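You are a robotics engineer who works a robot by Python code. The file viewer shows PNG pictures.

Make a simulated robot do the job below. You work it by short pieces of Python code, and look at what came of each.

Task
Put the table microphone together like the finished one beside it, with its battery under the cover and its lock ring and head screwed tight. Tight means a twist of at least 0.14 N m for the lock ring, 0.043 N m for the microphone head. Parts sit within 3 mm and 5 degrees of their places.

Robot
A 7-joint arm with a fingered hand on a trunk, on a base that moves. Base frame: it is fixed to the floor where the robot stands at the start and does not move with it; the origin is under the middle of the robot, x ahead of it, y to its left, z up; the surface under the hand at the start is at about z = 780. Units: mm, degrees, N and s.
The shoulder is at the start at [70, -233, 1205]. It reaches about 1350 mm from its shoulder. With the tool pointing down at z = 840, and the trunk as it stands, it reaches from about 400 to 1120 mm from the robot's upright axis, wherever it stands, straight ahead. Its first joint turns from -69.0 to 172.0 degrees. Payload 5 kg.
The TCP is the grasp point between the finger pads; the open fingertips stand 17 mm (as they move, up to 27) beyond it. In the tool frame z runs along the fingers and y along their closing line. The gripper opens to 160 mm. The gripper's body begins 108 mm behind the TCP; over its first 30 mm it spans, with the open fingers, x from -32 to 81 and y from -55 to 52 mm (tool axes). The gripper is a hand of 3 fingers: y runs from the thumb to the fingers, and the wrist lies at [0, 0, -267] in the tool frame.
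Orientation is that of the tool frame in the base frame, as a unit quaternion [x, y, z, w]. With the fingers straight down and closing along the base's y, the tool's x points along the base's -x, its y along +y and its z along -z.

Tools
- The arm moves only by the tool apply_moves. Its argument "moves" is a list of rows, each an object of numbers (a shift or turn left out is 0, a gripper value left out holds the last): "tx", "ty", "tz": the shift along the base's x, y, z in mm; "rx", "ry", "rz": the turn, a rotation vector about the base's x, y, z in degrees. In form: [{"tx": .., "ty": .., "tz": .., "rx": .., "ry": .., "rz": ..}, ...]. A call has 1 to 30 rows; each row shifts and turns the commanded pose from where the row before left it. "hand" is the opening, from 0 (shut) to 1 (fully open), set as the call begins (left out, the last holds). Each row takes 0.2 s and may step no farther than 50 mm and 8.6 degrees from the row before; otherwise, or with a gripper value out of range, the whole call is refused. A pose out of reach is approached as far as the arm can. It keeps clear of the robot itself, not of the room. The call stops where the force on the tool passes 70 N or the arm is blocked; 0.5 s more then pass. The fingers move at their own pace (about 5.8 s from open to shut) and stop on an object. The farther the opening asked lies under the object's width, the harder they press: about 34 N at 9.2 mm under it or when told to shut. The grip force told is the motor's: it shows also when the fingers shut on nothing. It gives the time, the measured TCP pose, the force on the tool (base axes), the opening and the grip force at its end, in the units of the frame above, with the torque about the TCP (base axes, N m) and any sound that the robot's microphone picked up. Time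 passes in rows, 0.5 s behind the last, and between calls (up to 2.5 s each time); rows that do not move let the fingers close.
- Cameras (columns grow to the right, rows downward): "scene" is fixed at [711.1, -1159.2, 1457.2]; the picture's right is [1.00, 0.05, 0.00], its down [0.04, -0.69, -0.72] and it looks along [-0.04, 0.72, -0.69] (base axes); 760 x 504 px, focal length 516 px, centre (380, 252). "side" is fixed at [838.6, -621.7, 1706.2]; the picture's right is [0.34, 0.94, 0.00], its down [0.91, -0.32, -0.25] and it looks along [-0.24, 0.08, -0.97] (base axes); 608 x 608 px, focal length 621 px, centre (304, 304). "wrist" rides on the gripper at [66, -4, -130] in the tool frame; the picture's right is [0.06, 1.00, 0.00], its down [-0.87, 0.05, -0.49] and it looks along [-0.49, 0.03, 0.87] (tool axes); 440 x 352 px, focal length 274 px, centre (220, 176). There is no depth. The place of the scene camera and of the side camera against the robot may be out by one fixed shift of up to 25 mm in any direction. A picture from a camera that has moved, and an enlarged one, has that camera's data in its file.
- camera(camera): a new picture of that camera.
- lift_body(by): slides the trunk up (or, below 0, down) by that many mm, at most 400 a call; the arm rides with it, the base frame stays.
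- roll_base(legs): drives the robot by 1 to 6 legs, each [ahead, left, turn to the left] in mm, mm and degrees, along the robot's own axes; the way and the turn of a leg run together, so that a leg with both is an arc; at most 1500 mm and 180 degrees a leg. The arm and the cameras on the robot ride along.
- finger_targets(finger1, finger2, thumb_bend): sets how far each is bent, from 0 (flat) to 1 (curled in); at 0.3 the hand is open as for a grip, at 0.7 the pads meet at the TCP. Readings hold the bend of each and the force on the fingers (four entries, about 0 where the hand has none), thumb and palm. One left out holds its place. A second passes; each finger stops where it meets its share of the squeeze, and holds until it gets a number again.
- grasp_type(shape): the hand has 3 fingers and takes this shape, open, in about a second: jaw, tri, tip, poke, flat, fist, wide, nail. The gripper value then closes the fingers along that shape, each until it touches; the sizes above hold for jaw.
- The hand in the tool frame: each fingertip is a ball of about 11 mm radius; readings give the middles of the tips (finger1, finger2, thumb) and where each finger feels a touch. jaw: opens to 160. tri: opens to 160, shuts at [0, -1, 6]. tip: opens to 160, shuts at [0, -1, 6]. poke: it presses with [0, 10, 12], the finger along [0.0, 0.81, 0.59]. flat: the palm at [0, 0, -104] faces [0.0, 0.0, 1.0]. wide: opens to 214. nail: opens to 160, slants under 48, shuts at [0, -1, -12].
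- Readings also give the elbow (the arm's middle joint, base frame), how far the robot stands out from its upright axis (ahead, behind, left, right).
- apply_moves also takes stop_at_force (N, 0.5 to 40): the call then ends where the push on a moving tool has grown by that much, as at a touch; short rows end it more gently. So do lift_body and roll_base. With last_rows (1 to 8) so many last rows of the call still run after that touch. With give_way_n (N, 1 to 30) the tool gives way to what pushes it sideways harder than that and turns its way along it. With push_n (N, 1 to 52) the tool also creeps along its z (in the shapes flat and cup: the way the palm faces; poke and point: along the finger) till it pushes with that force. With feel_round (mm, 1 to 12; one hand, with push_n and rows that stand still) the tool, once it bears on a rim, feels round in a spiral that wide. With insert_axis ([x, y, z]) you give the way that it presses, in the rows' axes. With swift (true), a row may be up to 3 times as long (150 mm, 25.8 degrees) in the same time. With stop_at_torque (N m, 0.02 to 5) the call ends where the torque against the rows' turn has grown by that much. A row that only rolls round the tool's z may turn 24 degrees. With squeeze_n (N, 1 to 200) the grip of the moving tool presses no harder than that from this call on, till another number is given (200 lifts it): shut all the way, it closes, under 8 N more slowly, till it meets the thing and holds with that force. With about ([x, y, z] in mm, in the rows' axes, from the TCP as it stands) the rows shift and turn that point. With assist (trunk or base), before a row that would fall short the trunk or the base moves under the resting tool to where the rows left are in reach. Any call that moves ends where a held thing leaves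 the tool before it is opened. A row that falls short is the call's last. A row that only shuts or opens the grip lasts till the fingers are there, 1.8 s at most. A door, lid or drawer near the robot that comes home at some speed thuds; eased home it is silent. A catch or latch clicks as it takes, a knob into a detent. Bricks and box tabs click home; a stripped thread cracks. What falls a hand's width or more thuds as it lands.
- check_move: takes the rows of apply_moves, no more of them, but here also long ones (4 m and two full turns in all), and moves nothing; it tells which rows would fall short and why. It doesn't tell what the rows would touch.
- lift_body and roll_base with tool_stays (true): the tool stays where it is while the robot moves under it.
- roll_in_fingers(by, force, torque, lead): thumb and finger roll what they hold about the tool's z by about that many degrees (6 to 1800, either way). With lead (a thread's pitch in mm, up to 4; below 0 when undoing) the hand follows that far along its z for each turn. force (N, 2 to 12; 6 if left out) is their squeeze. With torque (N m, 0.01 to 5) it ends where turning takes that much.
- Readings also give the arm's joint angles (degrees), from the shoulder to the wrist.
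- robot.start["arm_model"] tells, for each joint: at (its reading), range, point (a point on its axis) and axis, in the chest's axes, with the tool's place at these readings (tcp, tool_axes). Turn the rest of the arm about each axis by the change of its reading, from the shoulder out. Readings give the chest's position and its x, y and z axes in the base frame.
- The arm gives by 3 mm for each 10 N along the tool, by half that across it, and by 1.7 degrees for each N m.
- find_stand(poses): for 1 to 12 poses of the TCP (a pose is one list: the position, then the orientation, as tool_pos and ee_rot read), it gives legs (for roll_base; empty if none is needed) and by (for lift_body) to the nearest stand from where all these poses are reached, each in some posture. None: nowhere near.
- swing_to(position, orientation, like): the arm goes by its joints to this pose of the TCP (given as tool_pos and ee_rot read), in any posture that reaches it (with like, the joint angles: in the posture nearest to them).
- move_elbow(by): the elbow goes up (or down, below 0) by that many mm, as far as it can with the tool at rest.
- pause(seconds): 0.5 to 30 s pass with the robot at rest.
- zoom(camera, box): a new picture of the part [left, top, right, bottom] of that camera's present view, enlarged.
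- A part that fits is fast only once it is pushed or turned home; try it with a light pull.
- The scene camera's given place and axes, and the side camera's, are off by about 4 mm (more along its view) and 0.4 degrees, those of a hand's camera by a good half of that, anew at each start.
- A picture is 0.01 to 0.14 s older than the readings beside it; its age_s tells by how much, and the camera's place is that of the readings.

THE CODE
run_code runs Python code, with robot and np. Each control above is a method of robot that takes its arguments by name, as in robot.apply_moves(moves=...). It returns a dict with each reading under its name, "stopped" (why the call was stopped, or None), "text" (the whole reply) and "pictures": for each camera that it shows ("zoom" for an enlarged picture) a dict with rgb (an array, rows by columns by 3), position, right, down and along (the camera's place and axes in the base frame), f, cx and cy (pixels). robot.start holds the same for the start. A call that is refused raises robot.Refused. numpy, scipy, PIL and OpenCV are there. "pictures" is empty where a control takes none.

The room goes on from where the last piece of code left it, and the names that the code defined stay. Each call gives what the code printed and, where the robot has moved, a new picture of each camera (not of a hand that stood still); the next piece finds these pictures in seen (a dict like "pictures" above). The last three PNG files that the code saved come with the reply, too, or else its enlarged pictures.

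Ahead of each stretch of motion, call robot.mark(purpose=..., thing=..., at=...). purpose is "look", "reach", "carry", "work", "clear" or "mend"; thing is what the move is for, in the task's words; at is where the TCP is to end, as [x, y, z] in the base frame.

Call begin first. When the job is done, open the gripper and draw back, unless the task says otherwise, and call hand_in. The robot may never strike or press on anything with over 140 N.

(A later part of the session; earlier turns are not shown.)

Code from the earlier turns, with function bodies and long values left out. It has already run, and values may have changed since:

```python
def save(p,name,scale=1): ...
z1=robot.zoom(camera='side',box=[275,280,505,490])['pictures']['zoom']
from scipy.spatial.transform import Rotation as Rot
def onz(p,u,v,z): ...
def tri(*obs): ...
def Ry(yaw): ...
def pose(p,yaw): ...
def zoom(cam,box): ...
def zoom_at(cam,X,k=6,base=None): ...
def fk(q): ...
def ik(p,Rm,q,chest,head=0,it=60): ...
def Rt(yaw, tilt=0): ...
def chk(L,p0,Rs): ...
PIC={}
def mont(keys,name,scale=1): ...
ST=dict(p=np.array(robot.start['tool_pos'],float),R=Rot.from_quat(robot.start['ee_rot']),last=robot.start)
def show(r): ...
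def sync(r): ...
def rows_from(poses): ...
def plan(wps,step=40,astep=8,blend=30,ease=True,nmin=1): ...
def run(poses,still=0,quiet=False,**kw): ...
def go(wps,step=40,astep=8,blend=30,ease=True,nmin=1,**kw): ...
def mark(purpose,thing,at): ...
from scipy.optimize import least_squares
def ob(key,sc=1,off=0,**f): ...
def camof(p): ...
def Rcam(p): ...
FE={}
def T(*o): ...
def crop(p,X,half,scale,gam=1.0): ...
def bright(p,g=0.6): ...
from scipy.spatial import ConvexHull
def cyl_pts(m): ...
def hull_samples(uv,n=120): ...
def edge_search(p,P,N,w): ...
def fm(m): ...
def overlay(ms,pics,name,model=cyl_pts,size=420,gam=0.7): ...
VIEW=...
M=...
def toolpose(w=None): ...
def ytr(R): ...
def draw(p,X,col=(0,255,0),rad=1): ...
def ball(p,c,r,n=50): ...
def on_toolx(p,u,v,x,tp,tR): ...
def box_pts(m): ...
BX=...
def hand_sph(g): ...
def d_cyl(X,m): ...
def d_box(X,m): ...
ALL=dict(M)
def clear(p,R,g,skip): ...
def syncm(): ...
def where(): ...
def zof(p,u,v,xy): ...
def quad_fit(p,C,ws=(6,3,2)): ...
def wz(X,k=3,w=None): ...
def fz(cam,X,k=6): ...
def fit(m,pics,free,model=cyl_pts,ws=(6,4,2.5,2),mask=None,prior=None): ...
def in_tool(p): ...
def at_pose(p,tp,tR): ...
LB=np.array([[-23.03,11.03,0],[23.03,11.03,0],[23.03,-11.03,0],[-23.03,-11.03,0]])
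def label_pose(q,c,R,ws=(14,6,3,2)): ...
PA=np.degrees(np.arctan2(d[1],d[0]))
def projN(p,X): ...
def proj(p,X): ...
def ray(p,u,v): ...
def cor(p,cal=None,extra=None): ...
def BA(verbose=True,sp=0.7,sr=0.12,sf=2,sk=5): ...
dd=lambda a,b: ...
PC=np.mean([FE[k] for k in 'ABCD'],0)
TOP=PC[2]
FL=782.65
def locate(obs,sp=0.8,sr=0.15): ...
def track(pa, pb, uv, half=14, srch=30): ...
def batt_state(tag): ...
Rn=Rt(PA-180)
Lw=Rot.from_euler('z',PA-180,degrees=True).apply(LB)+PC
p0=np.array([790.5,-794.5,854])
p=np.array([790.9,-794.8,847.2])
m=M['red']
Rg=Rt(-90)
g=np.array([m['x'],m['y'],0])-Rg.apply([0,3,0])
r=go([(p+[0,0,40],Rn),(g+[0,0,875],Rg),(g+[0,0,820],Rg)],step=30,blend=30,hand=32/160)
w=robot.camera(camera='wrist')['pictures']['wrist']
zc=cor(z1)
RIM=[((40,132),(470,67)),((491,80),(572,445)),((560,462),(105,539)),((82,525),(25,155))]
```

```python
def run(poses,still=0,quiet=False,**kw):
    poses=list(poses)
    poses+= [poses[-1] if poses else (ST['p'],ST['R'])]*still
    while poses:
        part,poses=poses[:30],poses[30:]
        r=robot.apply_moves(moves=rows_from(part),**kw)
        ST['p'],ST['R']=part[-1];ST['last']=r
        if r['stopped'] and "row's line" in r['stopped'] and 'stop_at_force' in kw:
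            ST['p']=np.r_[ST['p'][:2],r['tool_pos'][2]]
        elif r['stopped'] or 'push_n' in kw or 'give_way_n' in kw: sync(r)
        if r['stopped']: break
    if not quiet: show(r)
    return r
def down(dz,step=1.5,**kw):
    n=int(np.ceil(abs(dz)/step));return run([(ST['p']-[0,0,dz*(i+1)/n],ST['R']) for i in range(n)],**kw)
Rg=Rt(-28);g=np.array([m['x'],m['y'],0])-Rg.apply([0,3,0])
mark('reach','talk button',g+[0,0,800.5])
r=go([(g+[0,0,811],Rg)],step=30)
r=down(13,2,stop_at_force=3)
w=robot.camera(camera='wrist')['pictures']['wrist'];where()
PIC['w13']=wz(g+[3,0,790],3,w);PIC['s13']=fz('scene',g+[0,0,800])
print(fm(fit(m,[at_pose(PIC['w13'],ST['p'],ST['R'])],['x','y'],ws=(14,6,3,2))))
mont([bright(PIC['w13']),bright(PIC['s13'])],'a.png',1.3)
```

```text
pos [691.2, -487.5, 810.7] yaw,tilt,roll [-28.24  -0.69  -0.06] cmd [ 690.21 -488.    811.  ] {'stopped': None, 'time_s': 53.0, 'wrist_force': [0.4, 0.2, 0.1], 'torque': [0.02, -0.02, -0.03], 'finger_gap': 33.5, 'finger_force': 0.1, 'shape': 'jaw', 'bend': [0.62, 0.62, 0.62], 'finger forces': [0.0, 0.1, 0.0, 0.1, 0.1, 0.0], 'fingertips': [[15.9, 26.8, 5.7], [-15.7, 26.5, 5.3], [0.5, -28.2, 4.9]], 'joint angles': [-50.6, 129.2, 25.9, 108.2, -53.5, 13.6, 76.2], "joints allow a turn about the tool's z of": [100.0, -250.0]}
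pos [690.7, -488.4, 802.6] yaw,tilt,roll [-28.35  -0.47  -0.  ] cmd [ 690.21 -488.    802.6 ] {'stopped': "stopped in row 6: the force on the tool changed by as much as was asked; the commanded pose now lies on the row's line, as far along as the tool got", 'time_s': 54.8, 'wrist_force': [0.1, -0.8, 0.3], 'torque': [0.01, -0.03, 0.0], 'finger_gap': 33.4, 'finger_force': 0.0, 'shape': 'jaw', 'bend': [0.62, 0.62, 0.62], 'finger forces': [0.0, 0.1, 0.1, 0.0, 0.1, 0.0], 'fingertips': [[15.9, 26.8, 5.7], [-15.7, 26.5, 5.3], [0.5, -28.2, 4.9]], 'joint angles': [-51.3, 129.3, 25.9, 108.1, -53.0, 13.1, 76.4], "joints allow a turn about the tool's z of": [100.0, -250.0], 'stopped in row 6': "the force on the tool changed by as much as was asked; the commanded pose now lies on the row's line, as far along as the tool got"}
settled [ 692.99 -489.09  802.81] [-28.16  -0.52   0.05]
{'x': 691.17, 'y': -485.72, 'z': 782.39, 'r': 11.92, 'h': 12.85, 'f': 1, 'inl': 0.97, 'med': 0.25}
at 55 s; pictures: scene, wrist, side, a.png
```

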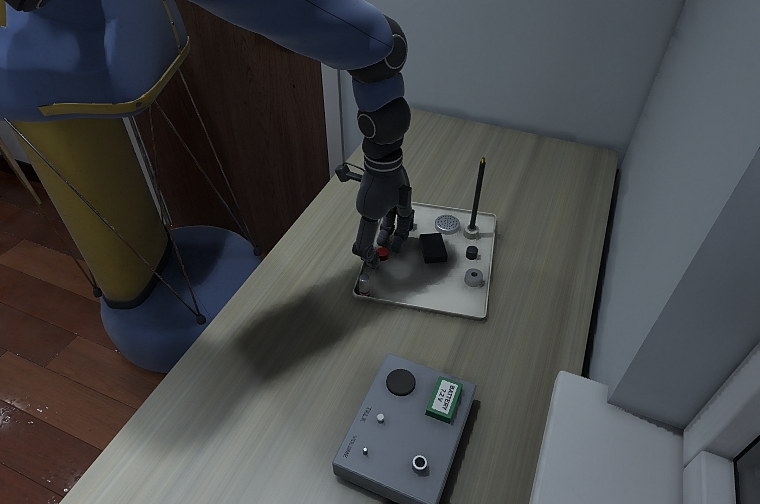

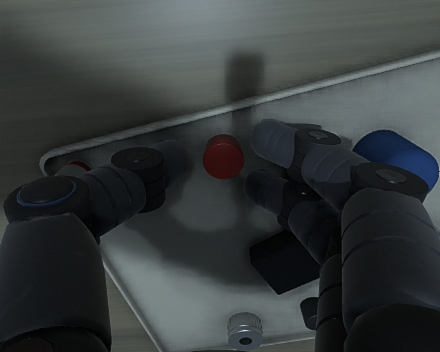

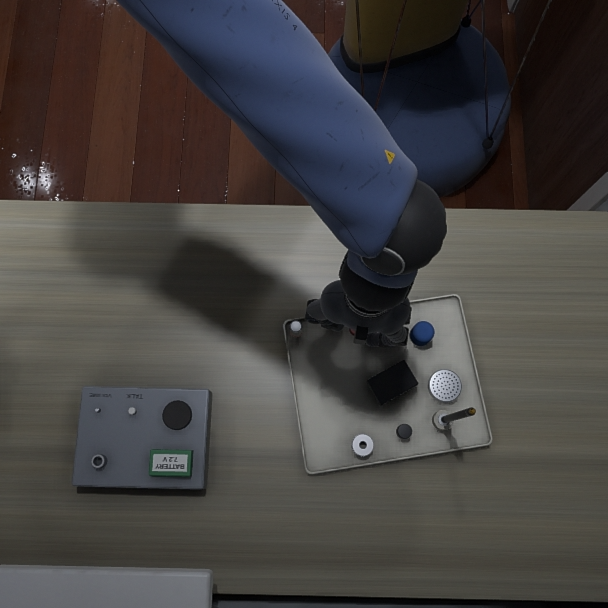

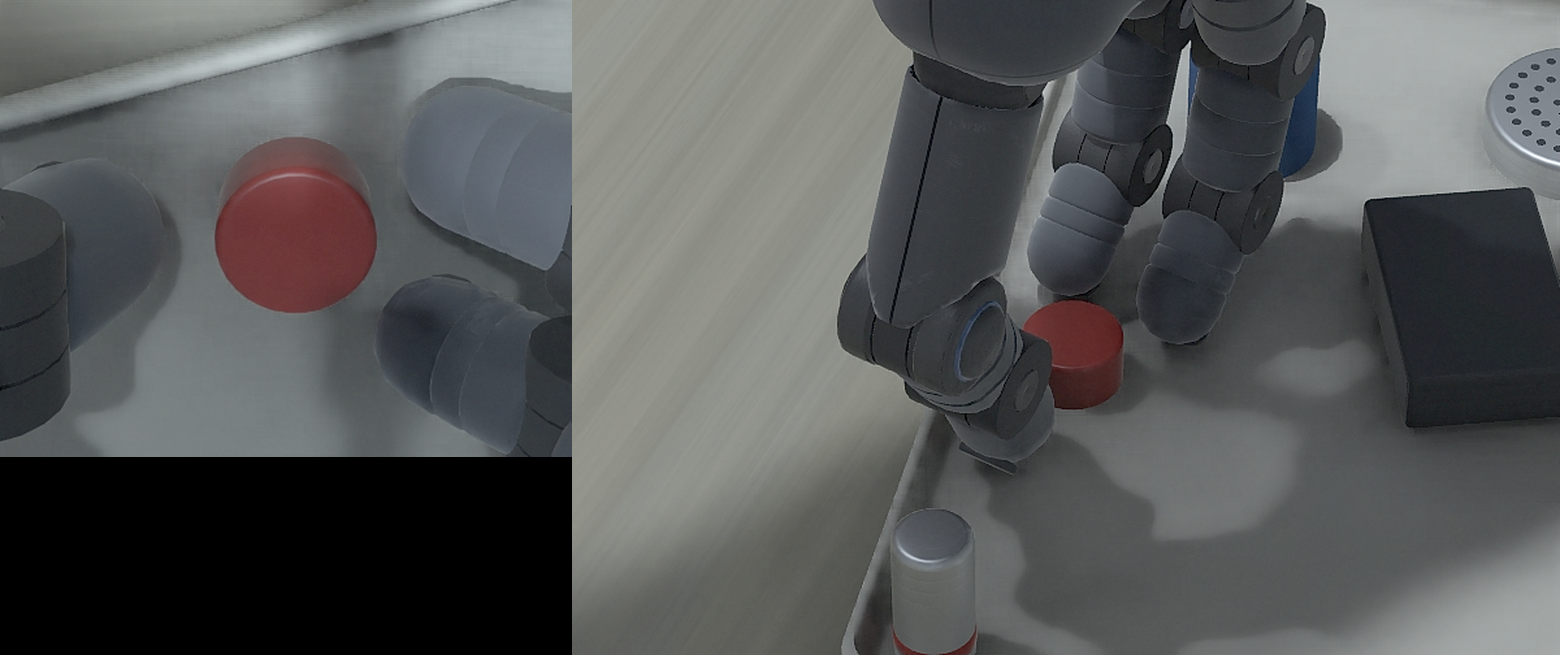

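```python
ST['R']=Rt(-28.25,-0.5);ST['p']=ST['p']+[0.5,-0.2,0]
r=run([(g+[0,0,801.5],Rg)],still=3,hand=0,squeeze_n=20)
w=robot.camera(camera='wrist')['pictures']['wrist'];where()
PIC['w14']=wz(g+[3,0,790],3,w);PIC['s14']=fz('scene',g+[0,0,800])
mont([bright(PIC['w14']),bright(PIC['s14'])],'a.png',1.3)
```

```text
pos [690.5, -488.5, 802.9] yaw,tilt,roll [-27.77   0.05  -0.22] cmd [ 690.21 -488.    801.5 ] {'stopped': None, 'time_s': 56.0, 'wrist_force': [-0.3, -0.1, 2.8], 'mean force': [-0.05, -0.22, 2.45], 'torque': [-0.03, 0.01, 0.01], 'finger_gap': 13.5, 'finger_force': 17.8, 'shape': 'jaw', 'bend': [0.66, 0.66, 0.66], 'finger forces': [0.8, 2.3, 0.1, 0.0, 3.1, 0.1], 'fingertips': [[15.3, 18.6, 7.7], [-15.4, 17.1, 7.5], [-0.1, -19.2, 5.5]], 'touch': [[8.8, 10.4, 7.0], [-11.9, 13.1, 13.3], [0.4, -15.2, 11.6]], 'joint angles': [-51.2, 129.4, 25.7, 108.5, -52.9, 12.3, 76.2], "joints allow a turn about the tool's z of": [100.0, -250.0]}
settled [ 692.39 -487.4   802.58] [-27.63   0.17  -0.27]
at 56 s; pictures: scene, wrist, side, a.png
```

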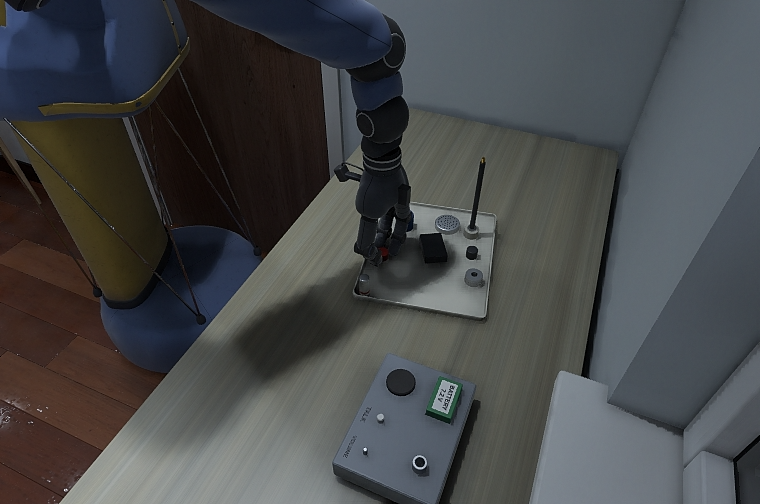

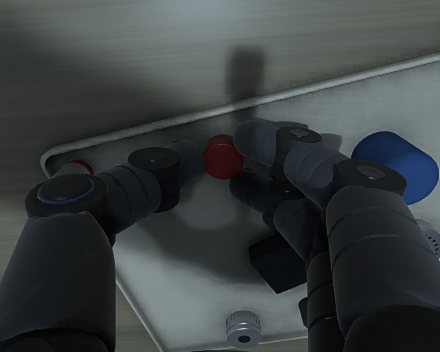

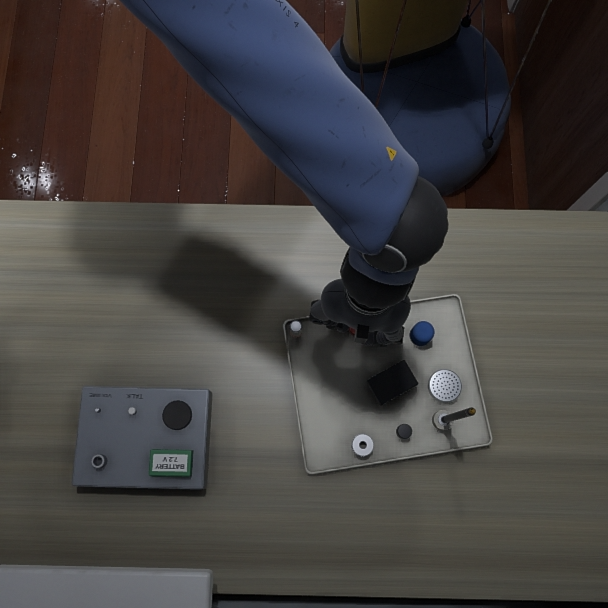

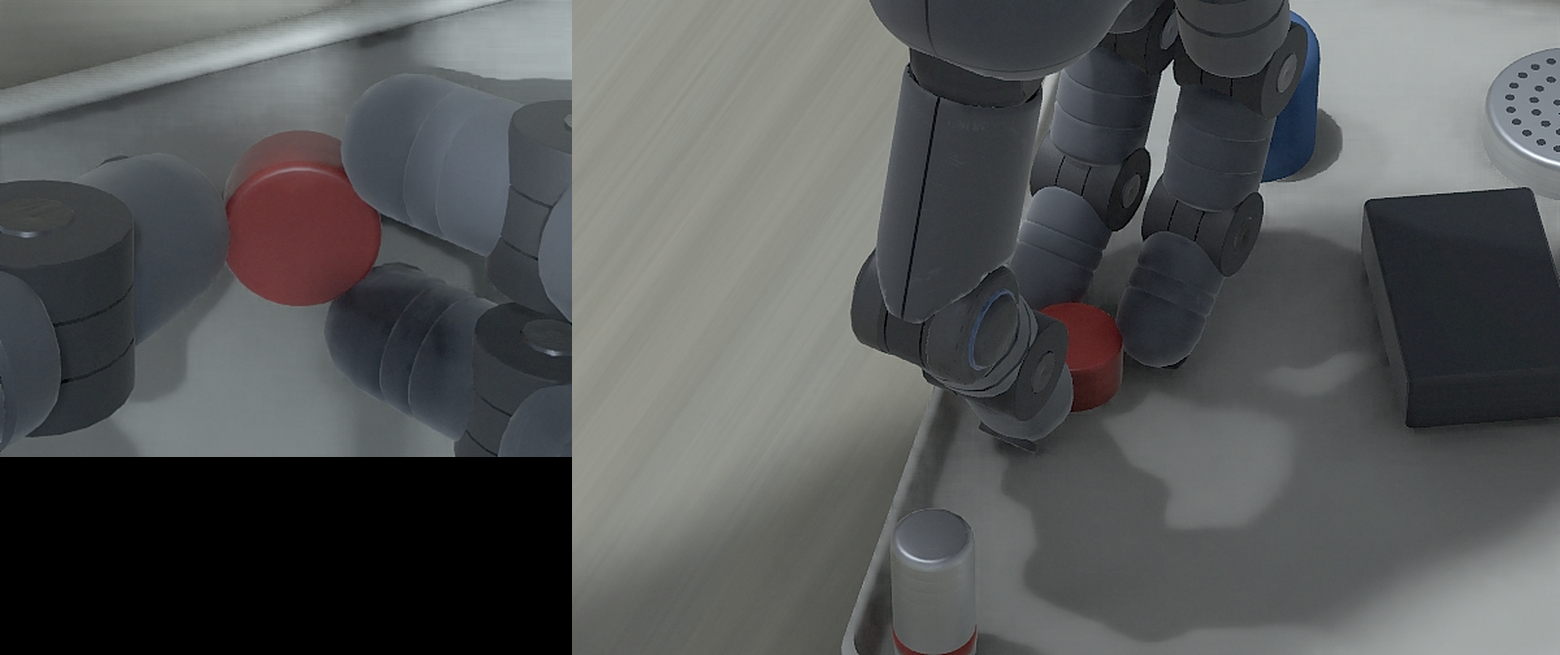

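```python
Rp=Rt(-90);pp=np.r_[FE['talk'][:2],FE['talk'][2]+4+20]-Rp.apply([0,3,0])
mark('carry','talk button',pp-[0,0,12])
p=ST['p']
r=run([(p+[0,0,z],Rg) for z in(0.5,3,9,18,28)])
ff=r['finger forces']
if ff[4]>8 and min(ff[:2])>3:
    r=go([(p+[0,-20,75],Rg),(pp+[0,0,30],Rp),(pp,Rp)],step=30,blend=25)
```

```text
pos [688.8, -487.0, 829.3] yaw,tilt,roll [-27.88   0.03  -0.11] cmd [ 690.21 -488.    829.5 ] {'stopped': None, 'time_s': 57.5, 'wrist_force': [-0.2, -0.2, -0.4], 'torque': [0.0, -0.03, 0.0], 'finger_gap': 15.1, 'finger_force': 19.6, 'shape': 'jaw', 'bend': [0.68, 0.68, 0.66], 'finger forces': [8.9, 9.2, 0.1, 0.1, 15.4, 0.0], 'fingertips': [[15.0, 15.8, 6.2], [-14.7, 15.7, 6.1], [0.3, -17.6, 4.1]], 'touch': [[8.0, 10.8, 5.9], [-9.1, 10.3, 6.6], [1.4, -8.9, 7.3]], 'joint angles': [-48.5, 129.1, 25.6, 109.3, -54.5, 13.8, 76.3], "joints allow a turn about the tool's z of": [100.0, -250.0]}
pos [702.4, -825.2, 849.6] yaw,tilt,roll [-89.68   0.4   -0.08] cmd [ 702.57 -825.97  849.26] {'stopped': None, 'time_s': 61.1, 'wrist_force': [-0.3, 0.4, -0.8], 'torque': [-0.01, -0.03, 0.03], 'finger_gap': 15.1, 'finger_force': 19.8, 'shape': 'jaw', 'bend': [0.68, 0.68, 0.66], 'finger forces': [9.1, 9.4, 0.1, 0.0, 16.1, 0.0], 'fingertips': [[15.7, 15.0, 5.0], [-15.3, 15.2, 5.2], [0.1, -17.8, 4.5]], 'touch': [[9.8, 10.7, 5.4], [-9.3, 10.7, 6.9], [0.5, -9.3, 7.1]], 'joint angles': [-47.8, 118.6, 19.7, 76.1, -63.2, 24.8, 98.7], "joints allow a turn about the tool's z of": [80.0, -310.0]}
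at 61 s; pictures: scene, wrist, side
```

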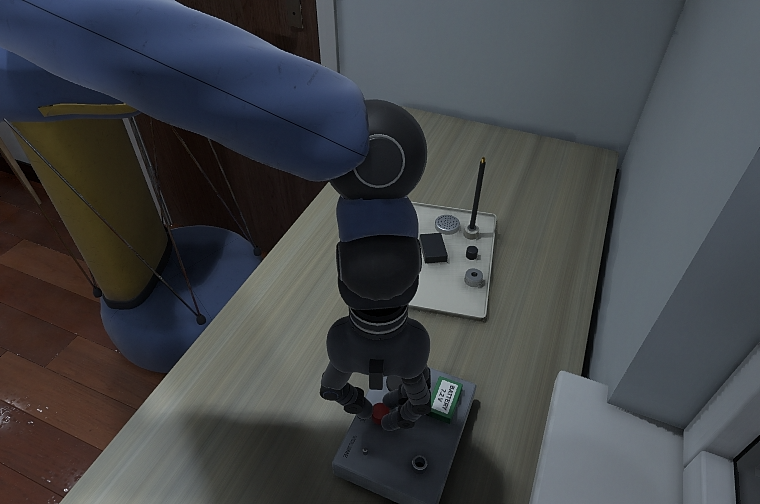

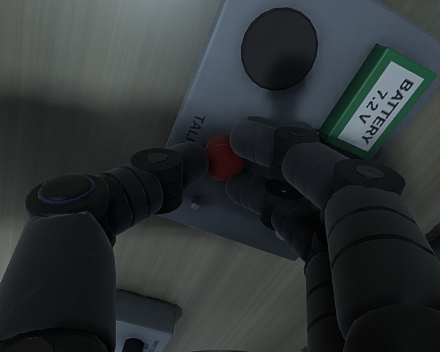

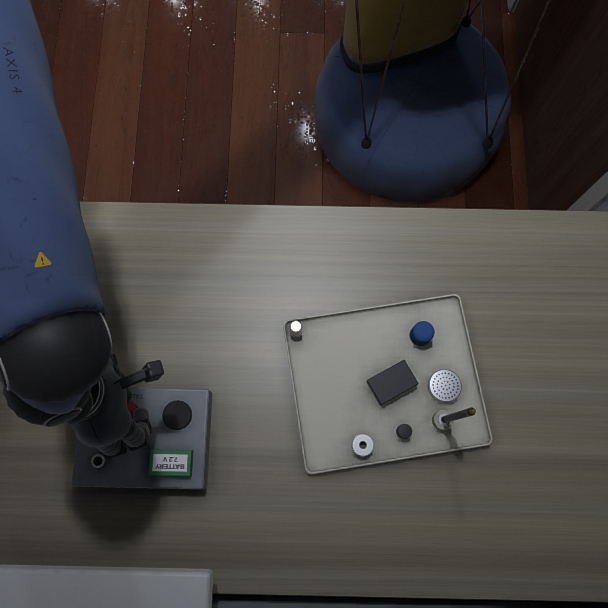

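```python
B=dict(spk=dict(x=731,y=-769,z=TOP,r=21.5,h=6,f=1.6),vol=dict(x=FE['vol'][0],y=FE['vol'][1],z=TOP,r=3.2,h=FE['vol'][2]-TOP,f=1.6),talk=dict(x=FE['talk'][0],y=FE['talk'][1],z=TOP,r=5.2,h=FE['talk'][2]-TOP,f=1.6))
X=T(('sd_pock',926-608,151,1),('sc_pock',1014-760,181,1))[0];print(X);B['spk'].update(x=X[0],y=X[1],h=X[2]-TOP)
B['spk']=fit(B['spk'],['sd_pock','sc_pock'],['x','y','r','h'],ws=(5,3,2));print(fm(B['spk']))
for k in('vol','talk'): B[k]=fit(B[k],['sd_sock','sc_sock'],['r'],ws=(3,2));print(fm(B[k]))
Lw=Rot.from_euler('z',PA-180,degrees=True).apply(LB)+PC+[0,0,13]
a,b=cor(fz('side',PC+[0,0,13])),cor(fz('scene',PC+[0,0,13]))
Lw=np.array([tri((a,*u),(b,*v))[0] for u,v in zip(quad_fit(a,projN(a,Lw),(5,3,2)),quad_fit(b,projN(b,Lw),(5,3,2)))]);print(Lw,Lw.mean(0)-PC)
def fing_sph(r=None):
    t=np.array((r or ST['last'])['fingertips']);S=[]
    def seg(a,b,n=7):
        for u in np.linspace(0,1,n): S.append(np.array(a)*(1-u)+np.array(b)*u)
    y=t[:2,1].mean();g=2*y-21
    for x in(-15,15):
        a=[x,y,6,11.3];b=[x,y+19,-8,14];c=[x,50+g/4,-49,16];d=[x,40,-105,16];seg(a,b);seg(b,c);seg(c,d)
    y=t[2,1];a=[0,y,4.5,12];b=[0,y-13,-15,15];c=[0,-54-g/4,-50,18];d=[0,-40,-105,18];seg(a,b);seg(b,c);seg(c,d)
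    return np.array(S)
def hand_mask(p,P,tp,tR,grow=0.3):
    S=fing_sph();X=tR.apply(S[:,:3])+tp-p['position'];D=np.array([ray(p,*u)[1] for u in P])
    d=np.linalg.norm(np.cross(D[:,None],X[None]),axis=2)-S[:,3];return d.min(1)>grow
def wloc(models,w=None,ws=(12,6,3,2),pic=None):
    # true tool pose from the wrist camera, by outlines of things that stand still
    if w is None: w=robot.camera(camera='wrist')['pictures']['wrist']
    tp,tR=toolpose(w);tp=(tp+ST['p'])/2;items=[]
    for X in models:
        uv=projN(cor(w),X);k=float(np.clip(220/np.ptp(uv,axis=0).max(),1.5,4));items.append((wz(X.mean(0),k,w),X))
    x=np.zeros(6);P6=lambda x:(tp+x[:3],Rot.from_rotvec(x[3:],degrees=True)*tR)
    for p,X in items: edge_search(p,np.array([[9.,9]]),np.array([[1.,0]]),2)
    for wd in ws:
        data=[]
        for p,X in items:
            q=at_pose(p,*P6(x));P,N=hull_samples(projN(q,X),60);E,wt=edge_search(q,P,N,wd);data.append((p,X,E,N,wt*hand_mask(q,P,*P6(x))))
        f=lambda x:np.concatenate([0.5*wt*((projN(at_pose(p,*P6(x)),X)@N.T).max(0)-(E*N).sum(1)) for p,X,E,N,wt in data]+[x/[1,1,1,.15,.15,.15]*.5])
        s=least_squares(f,x,loss='soft_l1' if wd>3 else 'cauchy',f_scale=0.5);x=s.x
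    f_=s.fun[:-6];print('wloc',x,'med',round(2*np.median(abs(f_[f_!=0])),2),'n',[(d[4]>0).sum() for d in data],'->',P6(x)[0],ytr(P6(x)[1]))
    if pic:
        o=[]
        for p,X in items:
            q=bright(at_pose(p,*P6(x)),.5);uv=projN(q,X);o.append(draw(q,X[ConvexHull(uv).vertices],rad=.6))
        mont(o,pic)
    return P6(x)
def held(m,tp,tR,free,cams=('wrist','scene','side'),model=cyl_pts,ws=(12,6,3,2),pic='b.png',k=3.5,prior=None):
    c=model(m).mean(0);ps=[at_pose(wz(c,k),tp,tR) if cam=='wrist' else cor(fz(cam,c)) for cam in cams]
    m=fit(m,ps,free,model=model,ws=ws,mask=lambda i,P,N:hand_mask(ps[i],P,tp,tR),prior=prior);print('held',fm(m));ST['hp']=ps
    if pic: overlay(m,ps,pic,model=model,size=500,gam=.55)
    return m
tp,tR=wloc([Lw,cyl_pts(B['spk']),cyl_pts(B['vol'])],seen['wrist'],pic='a.png')
c=tp+tR.apply([0,2.5,19.5]);mm=dict(M['red'],x=c[0],y=c[1],z=c[2],h=13,ax=0,ay=0)
mm=held(mm,tp,tR,['x','y','z','ax','ay']);print(FE['talk'])
```

```text
[ 730.79 -769.39  821.95]
{'x': 731.0, 'y': -769.44, 'z': np.float64(816.56), 'r': 20.41, 'h': 5.64, 'f': 1.6, 'inl': 1.0, 'med': 0.23}
{'x': np.float64(688.72), 'y': np.float64(-870.82), 'z': np.float64(816.56), 'r': 2.98, 'h': np.float64(9.74), 'f': 1.6, 'inl': 0.88, 'med': 0.35}
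{'x': np.float64(705.57), 'y': np.float64(-825.97), 'z': np.float64(816.56), 'r': 5.09, 'h': np.float64(8.7), 'f': 1.6, 'inl': 0.96, 'med': 0.36}
[[ 808.4  -776.56  829.64]
 [ 792.57 -819.98  829.8 ]
 [ 771.79 -812.45  829.77]
 [ 787.61 -769.04  829.61]] [-0.01 -0.04 13.14]
wloc [-0.22 -0.74 -1.24  0.18 -0.06  0.1 ] med 0.22 n [np.int64(60), np.int64(60), np.int64(51)] -> [ 702.44 -827.43  848.18] [-89.58   0.4    0.01]
held {'x': 705.41, 'y': -826.97, 'z': 829.26, 'r': 11.92, 'h': 13, 'f': 1, 'inl': 0.32, 'med': 0.19, 'ax': -1.93, 'ay': 0.78}
[ 705.57 -825.97  825.26]
at 61 s; pictures: a.png, b.png
```

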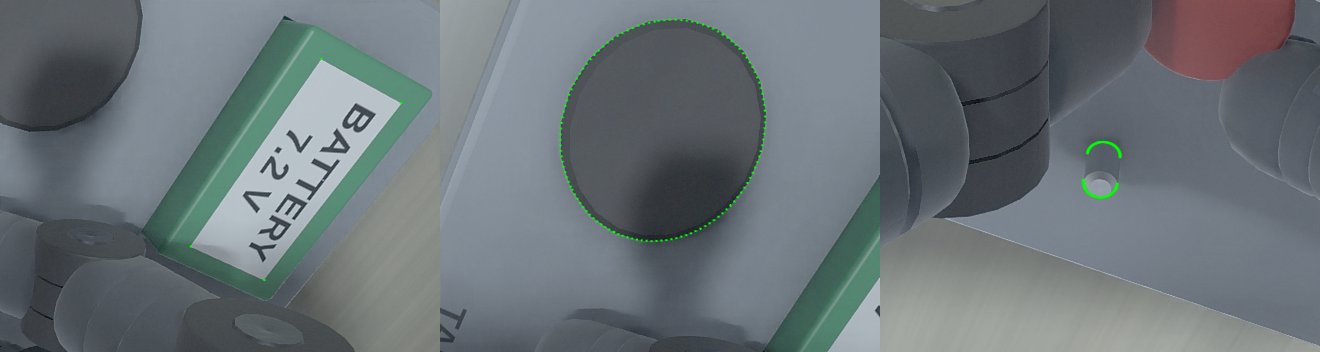

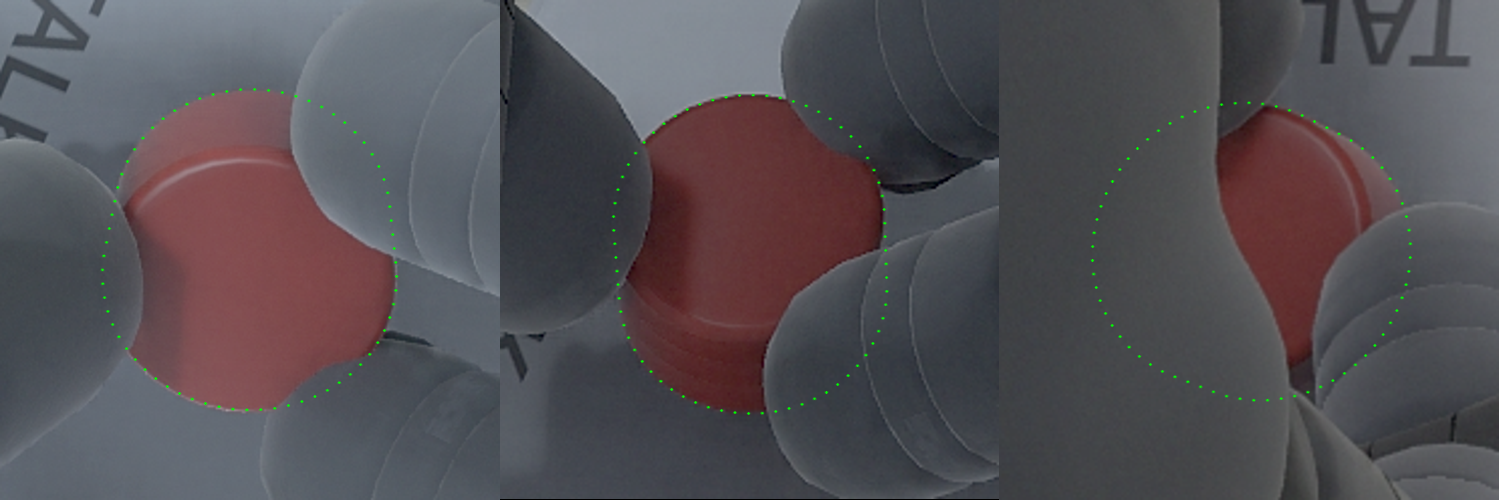

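```python
def aligned(m,tp,xy,z=None,gain=1.0):
    Rl=Rot.from_rotvec(gain*np.array([m.get('ay',0),-m.get('ax',0),0]),degrees=True);c=np.array([m['x'],m['y'],m['z']])
    return np.r_[xy[0],xy[1],m['z'] if z is None else z]+Rl.apply(tp-c),Rl*ST['R']
ST['p']=tp;ST['R']=tR
p1,R1=aligned(mm,tp,FE['talk'],z=FE['talk'][2]+1.5,gain=.8)
r=run([((tp+p1)/2,R1),(p1,R1)],quiet=True)
tp,tR=wloc([Lw,cyl_pts(B['spk']),cyl_pts(B['vol'])]);ST['p']=tp;ST['R']=tR
mm.update(x=FE['talk'][0],y=FE['talk'][1],z=FE['talk'][2]+1.5,ax=0,ay=0)
mm=held(mm,tp,tR,['x','y','z','ax','ay'])
p1,R1=aligned(mm,tp,FE['talk'],gain=0);print('rest',p1-tp)
assert np.linalg.norm(p1-tp)<1.5
mark('work','talk button',p1-[0,0,9])
r=run([(p1-[0,0,z],R1) for z in np.arange(0.3,20,1.5)],stop_at_force=20)
```

```text
wloc [-0.29 -0.18 -0.77  0.12 -0.13 -0.  ] med 0.23 n [np.int64(52), np.int64(60), np.int64(51)] -> [ 702.77 -825.84  844.87] [-89.53  -0.13  -1.56]
held {'x': 705.21, 'y': -825.24, 'z': 825.87, 'r': 11.92, 'h': 13, 'f': 1, 'inl': 0.31, 'med': 0.2, 'ax': -0.47, 'ay': 0.41}
rest [ 0.36 -0.74  0.  ]
pos [704.7, -824.2, 836.4] yaw,tilt,roll [-89.68  -0.41  -1.7 ] cmd [ 703.13 -826.58  836.4 ] {'stopped': "stopped in row 14: the force on the tool changed by as much as was asked; the commanded pose now lies on the row's line, as far along as the tool got", 'time_s': 65.4, 'wrist_force': [-2.6, 0.2, 5.4], 'torque': [0.01, 0.01, 0.02], 'finger_gap': 15.2, 'finger_force': 20.2, 'shape': 'jaw', 'bend': [0.68, 0.68, 0.66], 'finger forces': [9.1, 9.6, 0.0, 0.1, 19.0, 0.0], 'fingertips': [[15.7, 15.0, 5.0], [-15.3, 15.2, 5.2], [0.1, -17.8, 4.5]], 'touch': [[8.8, 9.9, 4.3], [-9.1, 10.1, 4.6], [1.2, -9.8, 5.9]], 'joint angles': [-50.7, 120.0, 19.9, 74.1, -62.7, 27.1, 98.4], "joints allow a turn about the tool's z of":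 [80.0, -310.0], 'heard': 'snap', 'stopped in row 14': "the force on the tool changed by as much as was asked; the commanded pose now lies on the row's line, as far along as the tool got"}
at 65 s; pictures: scene, wrist, side, b.png
```

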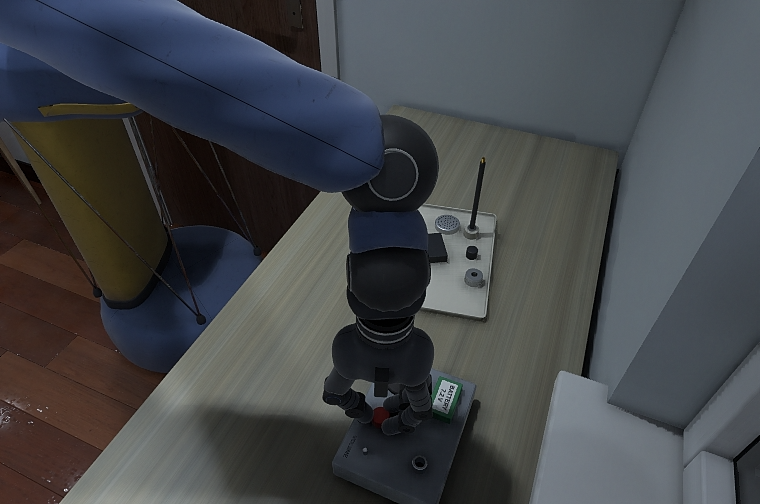

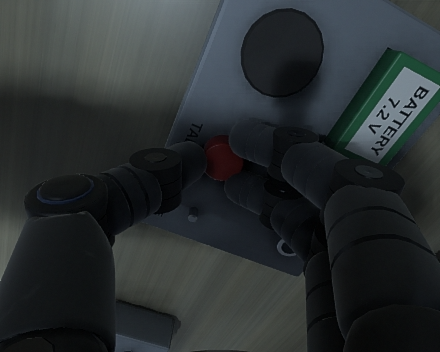

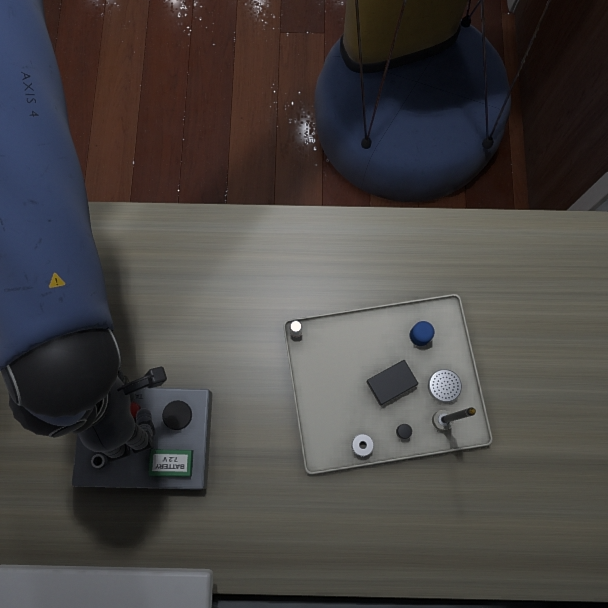

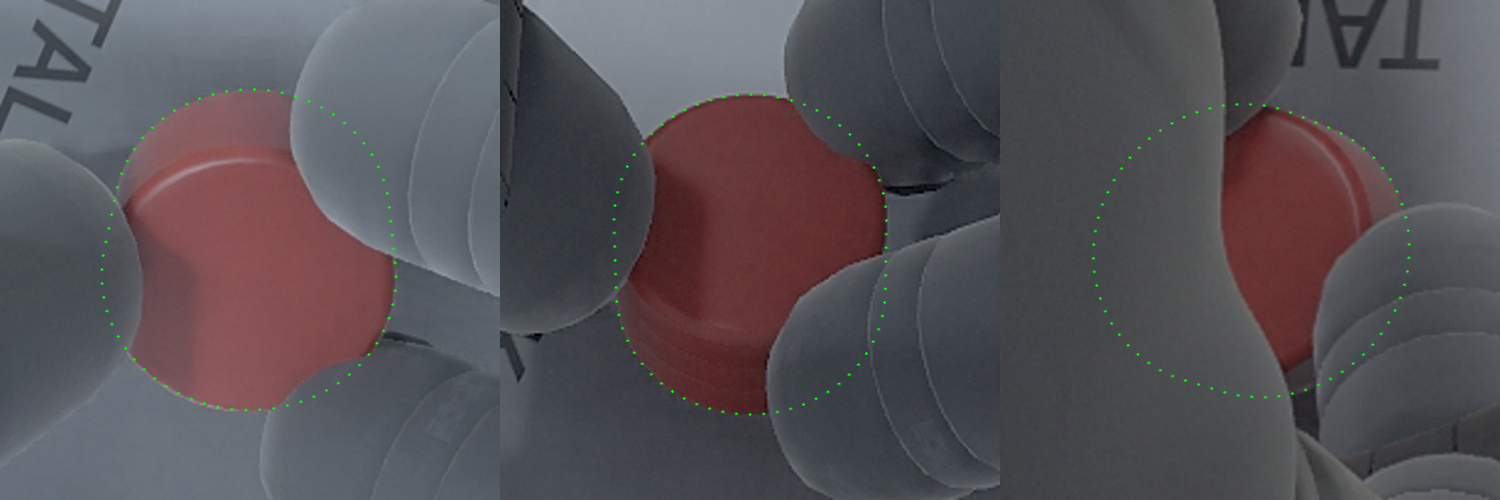

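```python
r=run([(ST['p']+[0,0,z],ST['R']) for z in(1,2,2.8)],still=2)
tp,tR=wloc([Lw,cyl_pts(B['spk']),cyl_pts(B['vol'])])
mm.update(x=FE['talk'][0],y=FE['talk'][1],z=TOP+.3,ax=0,ay=0);mm=held(mm,tp,tR,['x','y','z','ax','ay'],pic=None)
qn=np.array(r['joint angles']);ch=np.array(r['chest position'])
for t in(90,75):
  for p,ys in[((857.8,-417,930),(-60,-40,-20,0,20)),((756,-885.4,962),(-90,-70,-50,-30,-10))]:
    for y in ys:
        q,ep,er,ps=ik(p,Rt(y,t).as_matrix(),qn,ch,0);print(p,y,t,q.round(0),round(ep,1),round(er,1),'elbow',ps[3].round(0),'wr',ps[4].round(0))
```

```text
pos [704.2, -826.4, 837.0] yaw,tilt,roll [-89.68  -0.41  -1.7 ] cmd [ 703.13 -826.58  839.2 ] {'stopped': None, 'time_s': 66.6, 'wrist_force': [-1.2, -1.0, 1.0], 'mean force': [-1.42, -0.88, 1.47], 'torque': [0.02, 0.04, 0.0], 'finger_gap': 14.4, 'finger_force': 20.2, 'shape': 'jaw', 'bend': [0.68, 0.68, 0.66], 'finger forces': [9.0, 9.5, 0.1, 0.0, 16.8, 0.0], 'fingertips': [[14.9, 14.9, 5.4], [-15.3, 14.7, 5.8], [0.1, -17.8, 4.5]], 'touch': [[9.2, 10.4, 5.4], [-9.1, 9.7, 6.2], [0.9, -9.0, 6.5]], 'joint angles': [-50.4, 119.9, 19.9, 74.3, -62.8, 27.0, 98.4], "joints allow a turn about the tool's z of": [80.0, -310.0]}
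wloc [-0.57 -0.5  -2.37  0.14 -0.07  0.02] med 0.25 n [np.int64(49), np.int64(60), np.int64(53)] -> [ 703.48 -826.78  836.43] [-89.56  -0.28  -1.6 ]
held {'x': 705.35, 'y': -826.27, 'z': 817.37, 'r': 11.92, 'h': 13, 'f': 1, 'inl': 0.31, 'med': 0.11, 'ax': 1.7, 'ay': 2.42}
(857.8, -417, 930) -60 90 [-66. 147.  25. 103. -84. -29. 172.] 258.8 43.7 elbow [ 522. -525. 1372.] wr [ 723. -348. 1041.]
(857.8, -417, 930) -40 90 [-66. 147.  20. 112. -84. -51. 172.] 235.4 36.8 elbow [ 521. -528. 1370.] wr [ 653. -345. 1009.]
(857.8, -417, 930) -20 90 [-64. 146.  21. 119. -35. -93.  92.] 0.0 0.0 elbow [ 513. -533. 1382.] wr [ 612. -324. 1024.]
(857.8, -417, 930) 0 90 [-66. 133.  10. 116.  79. -50. -16.] 72.1 5.0 elbow [ 440. -639. 1333.] wr [ 552. -487.  951.]
(857.8, -417, 930) 20 90 [-66. 123.  10. 110.  62. -21.  -5.] 10.5 0.7 elbow [ 372. -699. 1303.] wr [ 539. -570.  933.]
(756, -885.4, 962) -90 90 [-66. 147.   4.  79. -84. -29. 148.] 46.4 8.5 elbow [ 517. -536. 1366.] wr [ 789. -578. 1041.]
(756, -885.4, 962) -70 90 [-64. 140.   7.  92. -84. -57. 146.] 0.0 0.0 elbow [ 479. -587. 1364.] wr [ 708. -564. 1007.]
(756, -885.4, 962) -50 90 [-45. 125. -12. 104.   6. -76.  59.] 0.0 0.0 elbow [ 318. -697. 1407.] wr [ 534. -694. 1040.]
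(756, -885.4, 962) -30 90 [-15.  96. -26. 101.  43. -40.  -2.] 0.0 0.0 elbow [ 115. -793. 1244.] wr [ 432. -769.  960.]
(756, -885.4, 962) -10 90 [  0.  98. -45.  94.  44. -13.   5.] 0.0 0.0 elbow [  97. -793. 1259.] wr [ 399. -844.  964.]
(857.8, -417, 930) -60 75 [-66. 147.  31. 104. -84. -28. 166.] 198.4 34.5 elbow [ 523. -522. 1374.] wr [ 727. -309. 1067.]
(857.8, -417, 930) -40 75 [-66. 147.  29. 114. -84. -51. 159.] 140.1 25.0 elbow [ 523. -523. 1374.] wr [ 661. -287. 1048.]
(857.8, -417, 930) -20 75 [-61. 134.  29. 122. -24. -75.  67.] 0.0 0.0 elbow [ 437. -625. 1378.] wr [ 601. -362. 1086.]
(857.8, -417, 930) 0 75 [-56. 127.  11. 121.  35. -50.  11.] 0.0 0.0 elbow [ 375. -678. 1370.] wr [ 545. -488. 1029.]
(857.8, -417, 930) 20 75 [-53. 121.   8. 114.  35. -20.   5.] 0.0 0.0 elbow [ 324. -714. 1355.] wr [ 548. -565. 1025.]
(756, -885.4, 962) -90 75 [-62. 145.   9.  83. -80. -26. 136.] 0.0 0.0 elbow [ 495. -553. 1392.] wr [ 786. -554. 1081.]
(756, -885.4, 962) -70 75 [-53. 129.  13.  96. -71. -52. 118.] 0.0 0.0 elbow [ 382. -661. 1398.] wr [ 688. -595. 1109.]
(756, -885.4, 962) -50 75 [-28. 106.  -2. 106. -16. -62.  48.] 0.0 0.0 elbow [ 176. -773. 1329.] wr [ 530. -703. 1102.]
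(756, -885.4, 962) -30 75 [ -1. 103. -34. 105.  13. -39.  19.] 0.0 0.0 elbow [ 103. -784. 1318.] wr [ 448. -771. 1069.]
(756, -885.4, 962) -10 75 [  7. 104. -46.  98.  23. -11.  13.] 0.0 0.0 elbow [  83. -784. 1322.] wr [ 412. -843. 1059.]
at 67 s; pictures: scene, wrist, side, 163_zoom.png, 164_zoom.png, 165_zoom.png
```

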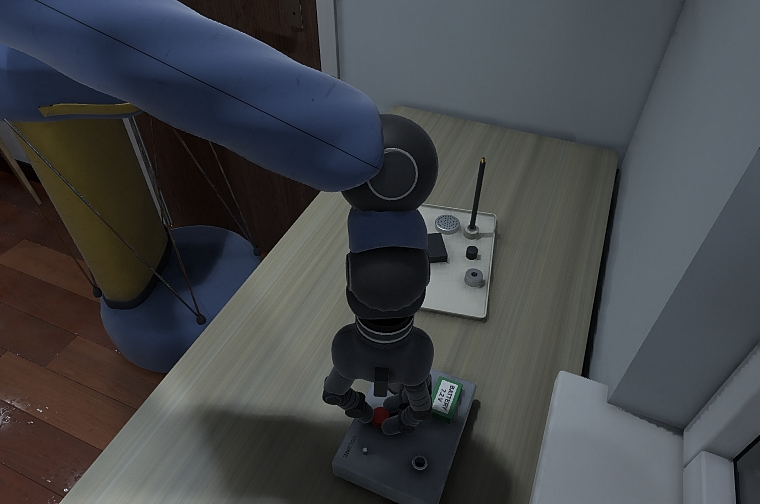

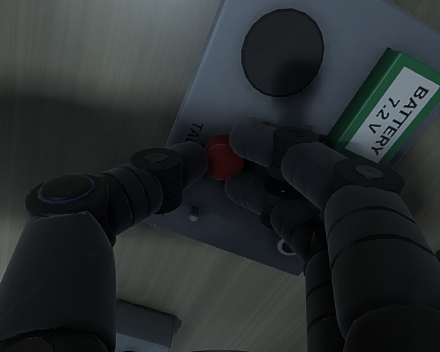

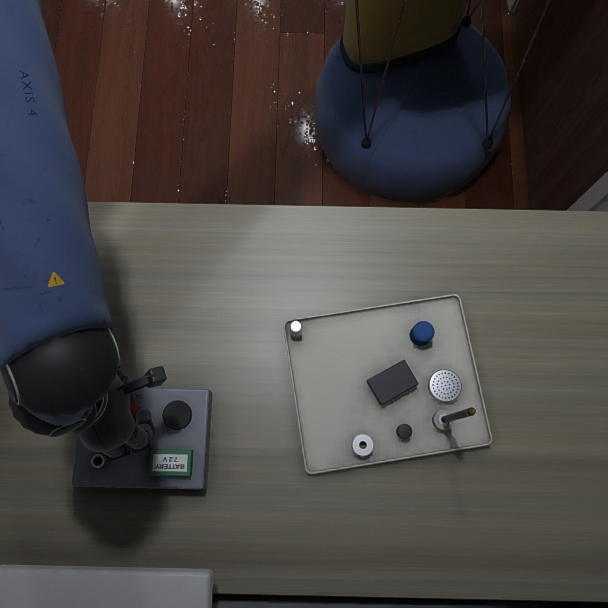

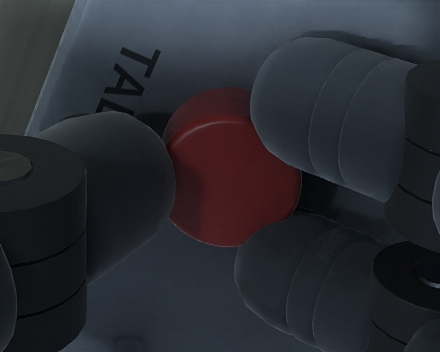

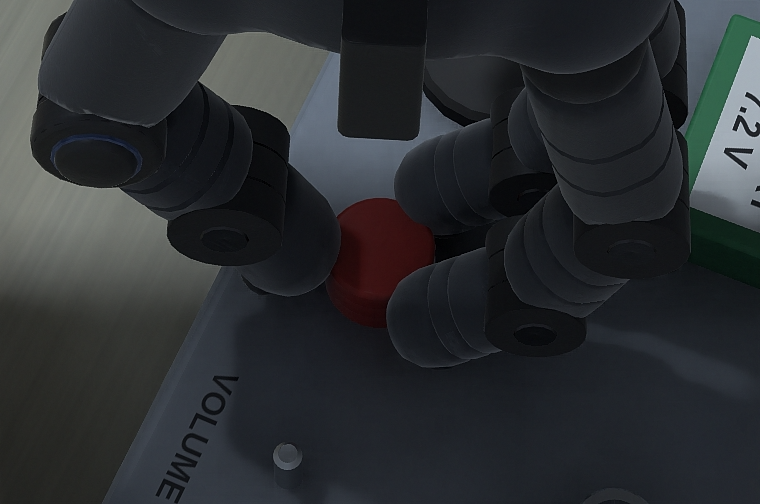

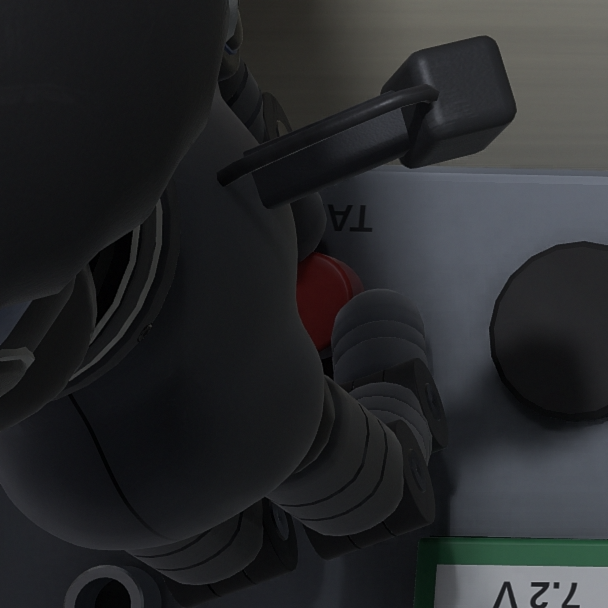

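```python
ST['p']=np.array([703.7,-826.6,835.5]);ST['R']=tR
r=run([(ST['p']+[0,0,z],ST['R']) for z in(1.5,3)],still=3)
a,b=cor(fz('side',(858,-417,880))),cor(fz('scene',(858,-417,875),5))
stem=fit(dict(x=857.8,y=-417,z=802.5,r=5,h=146,f=.3),[a,cor('sc_e')],['x','y','r','ax','ay'],ws=(6,3,2));stem=fit(stem,[a,cor('sc_e')],['x','y','z','h','r','ax','ay'],ws=(4,3,2));print(fm(stem))
print('tip',T(('sd_e',466.5,325,1.15),('sc_e',1172.5-699,58,1.15)),'flange',T(('sd_e',263,384,1.15),('sc_e',1102-699,474,1.15)))
overlay(stem,[a,cor('sc_e')],'a.png',size=700)
print(chk([((703,-826,900),-90,0),((740,-600,930),-30,45),((800,-432,900),15,78),((853,-418,886),15,78),((853,-418,950),15,78),((751,-885,950),-10,78),((751,-885,910),-10,78)],ST['p'],ST['R']))
```

```text
pos [704.2, -825.2, 838.9] yaw,tilt,roll [-89.68  -0.33  -1.78] cmd [ 703.7 -826.6  838.5] {'stopped': None, 'time_s': 67.7, 'wrist_force': [-2.4, -3.6, -2.8], 'mean force': [-2.23, -2.33, -3.23], 'torque': [-0.02, 0.08, 0.0], 'finger_gap': 13.9, 'finger_force': 20.1, 'shape': 'jaw', 'bend': [0.68, 0.68, 0.66], 'finger forces': [7.3, 9.1, 0.0, 0.1, 15.2, 0.0], 'fingertips': [[14.9, 14.9, 5.4], [-15.3, 14.7, 5.8], [0.1, -17.8, 4.5]], 'touch': [[9.0, 10.0, 6.6], [-8.5, 9.8, 7.2], [1.3, -10.0, 6.8]], 'joint angles': [-50.3, 119.9, 19.8, 74.4, -62.9, 26.9, 98.4], "joints allow a turn about the tool's z of": [80.0, -310.0]}
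{'x': 858.34, 'y': -417.15, 'z': 801.42, 'r': 4.87, 'h': 145.02, 'f': 0.3, 'ax': 0.28, 'ay': 0.45, 'inl': 0.98, 'med': 0.34}
tip (array([ 858.74, -416.52,  956.77]), [0.5, 0.5]) flange (array([ 858.11, -417.44,  801.88]), [0.17, 0.17])
every row is in reach
at 68 s; pictures: scene, wrist, side, a.png
```

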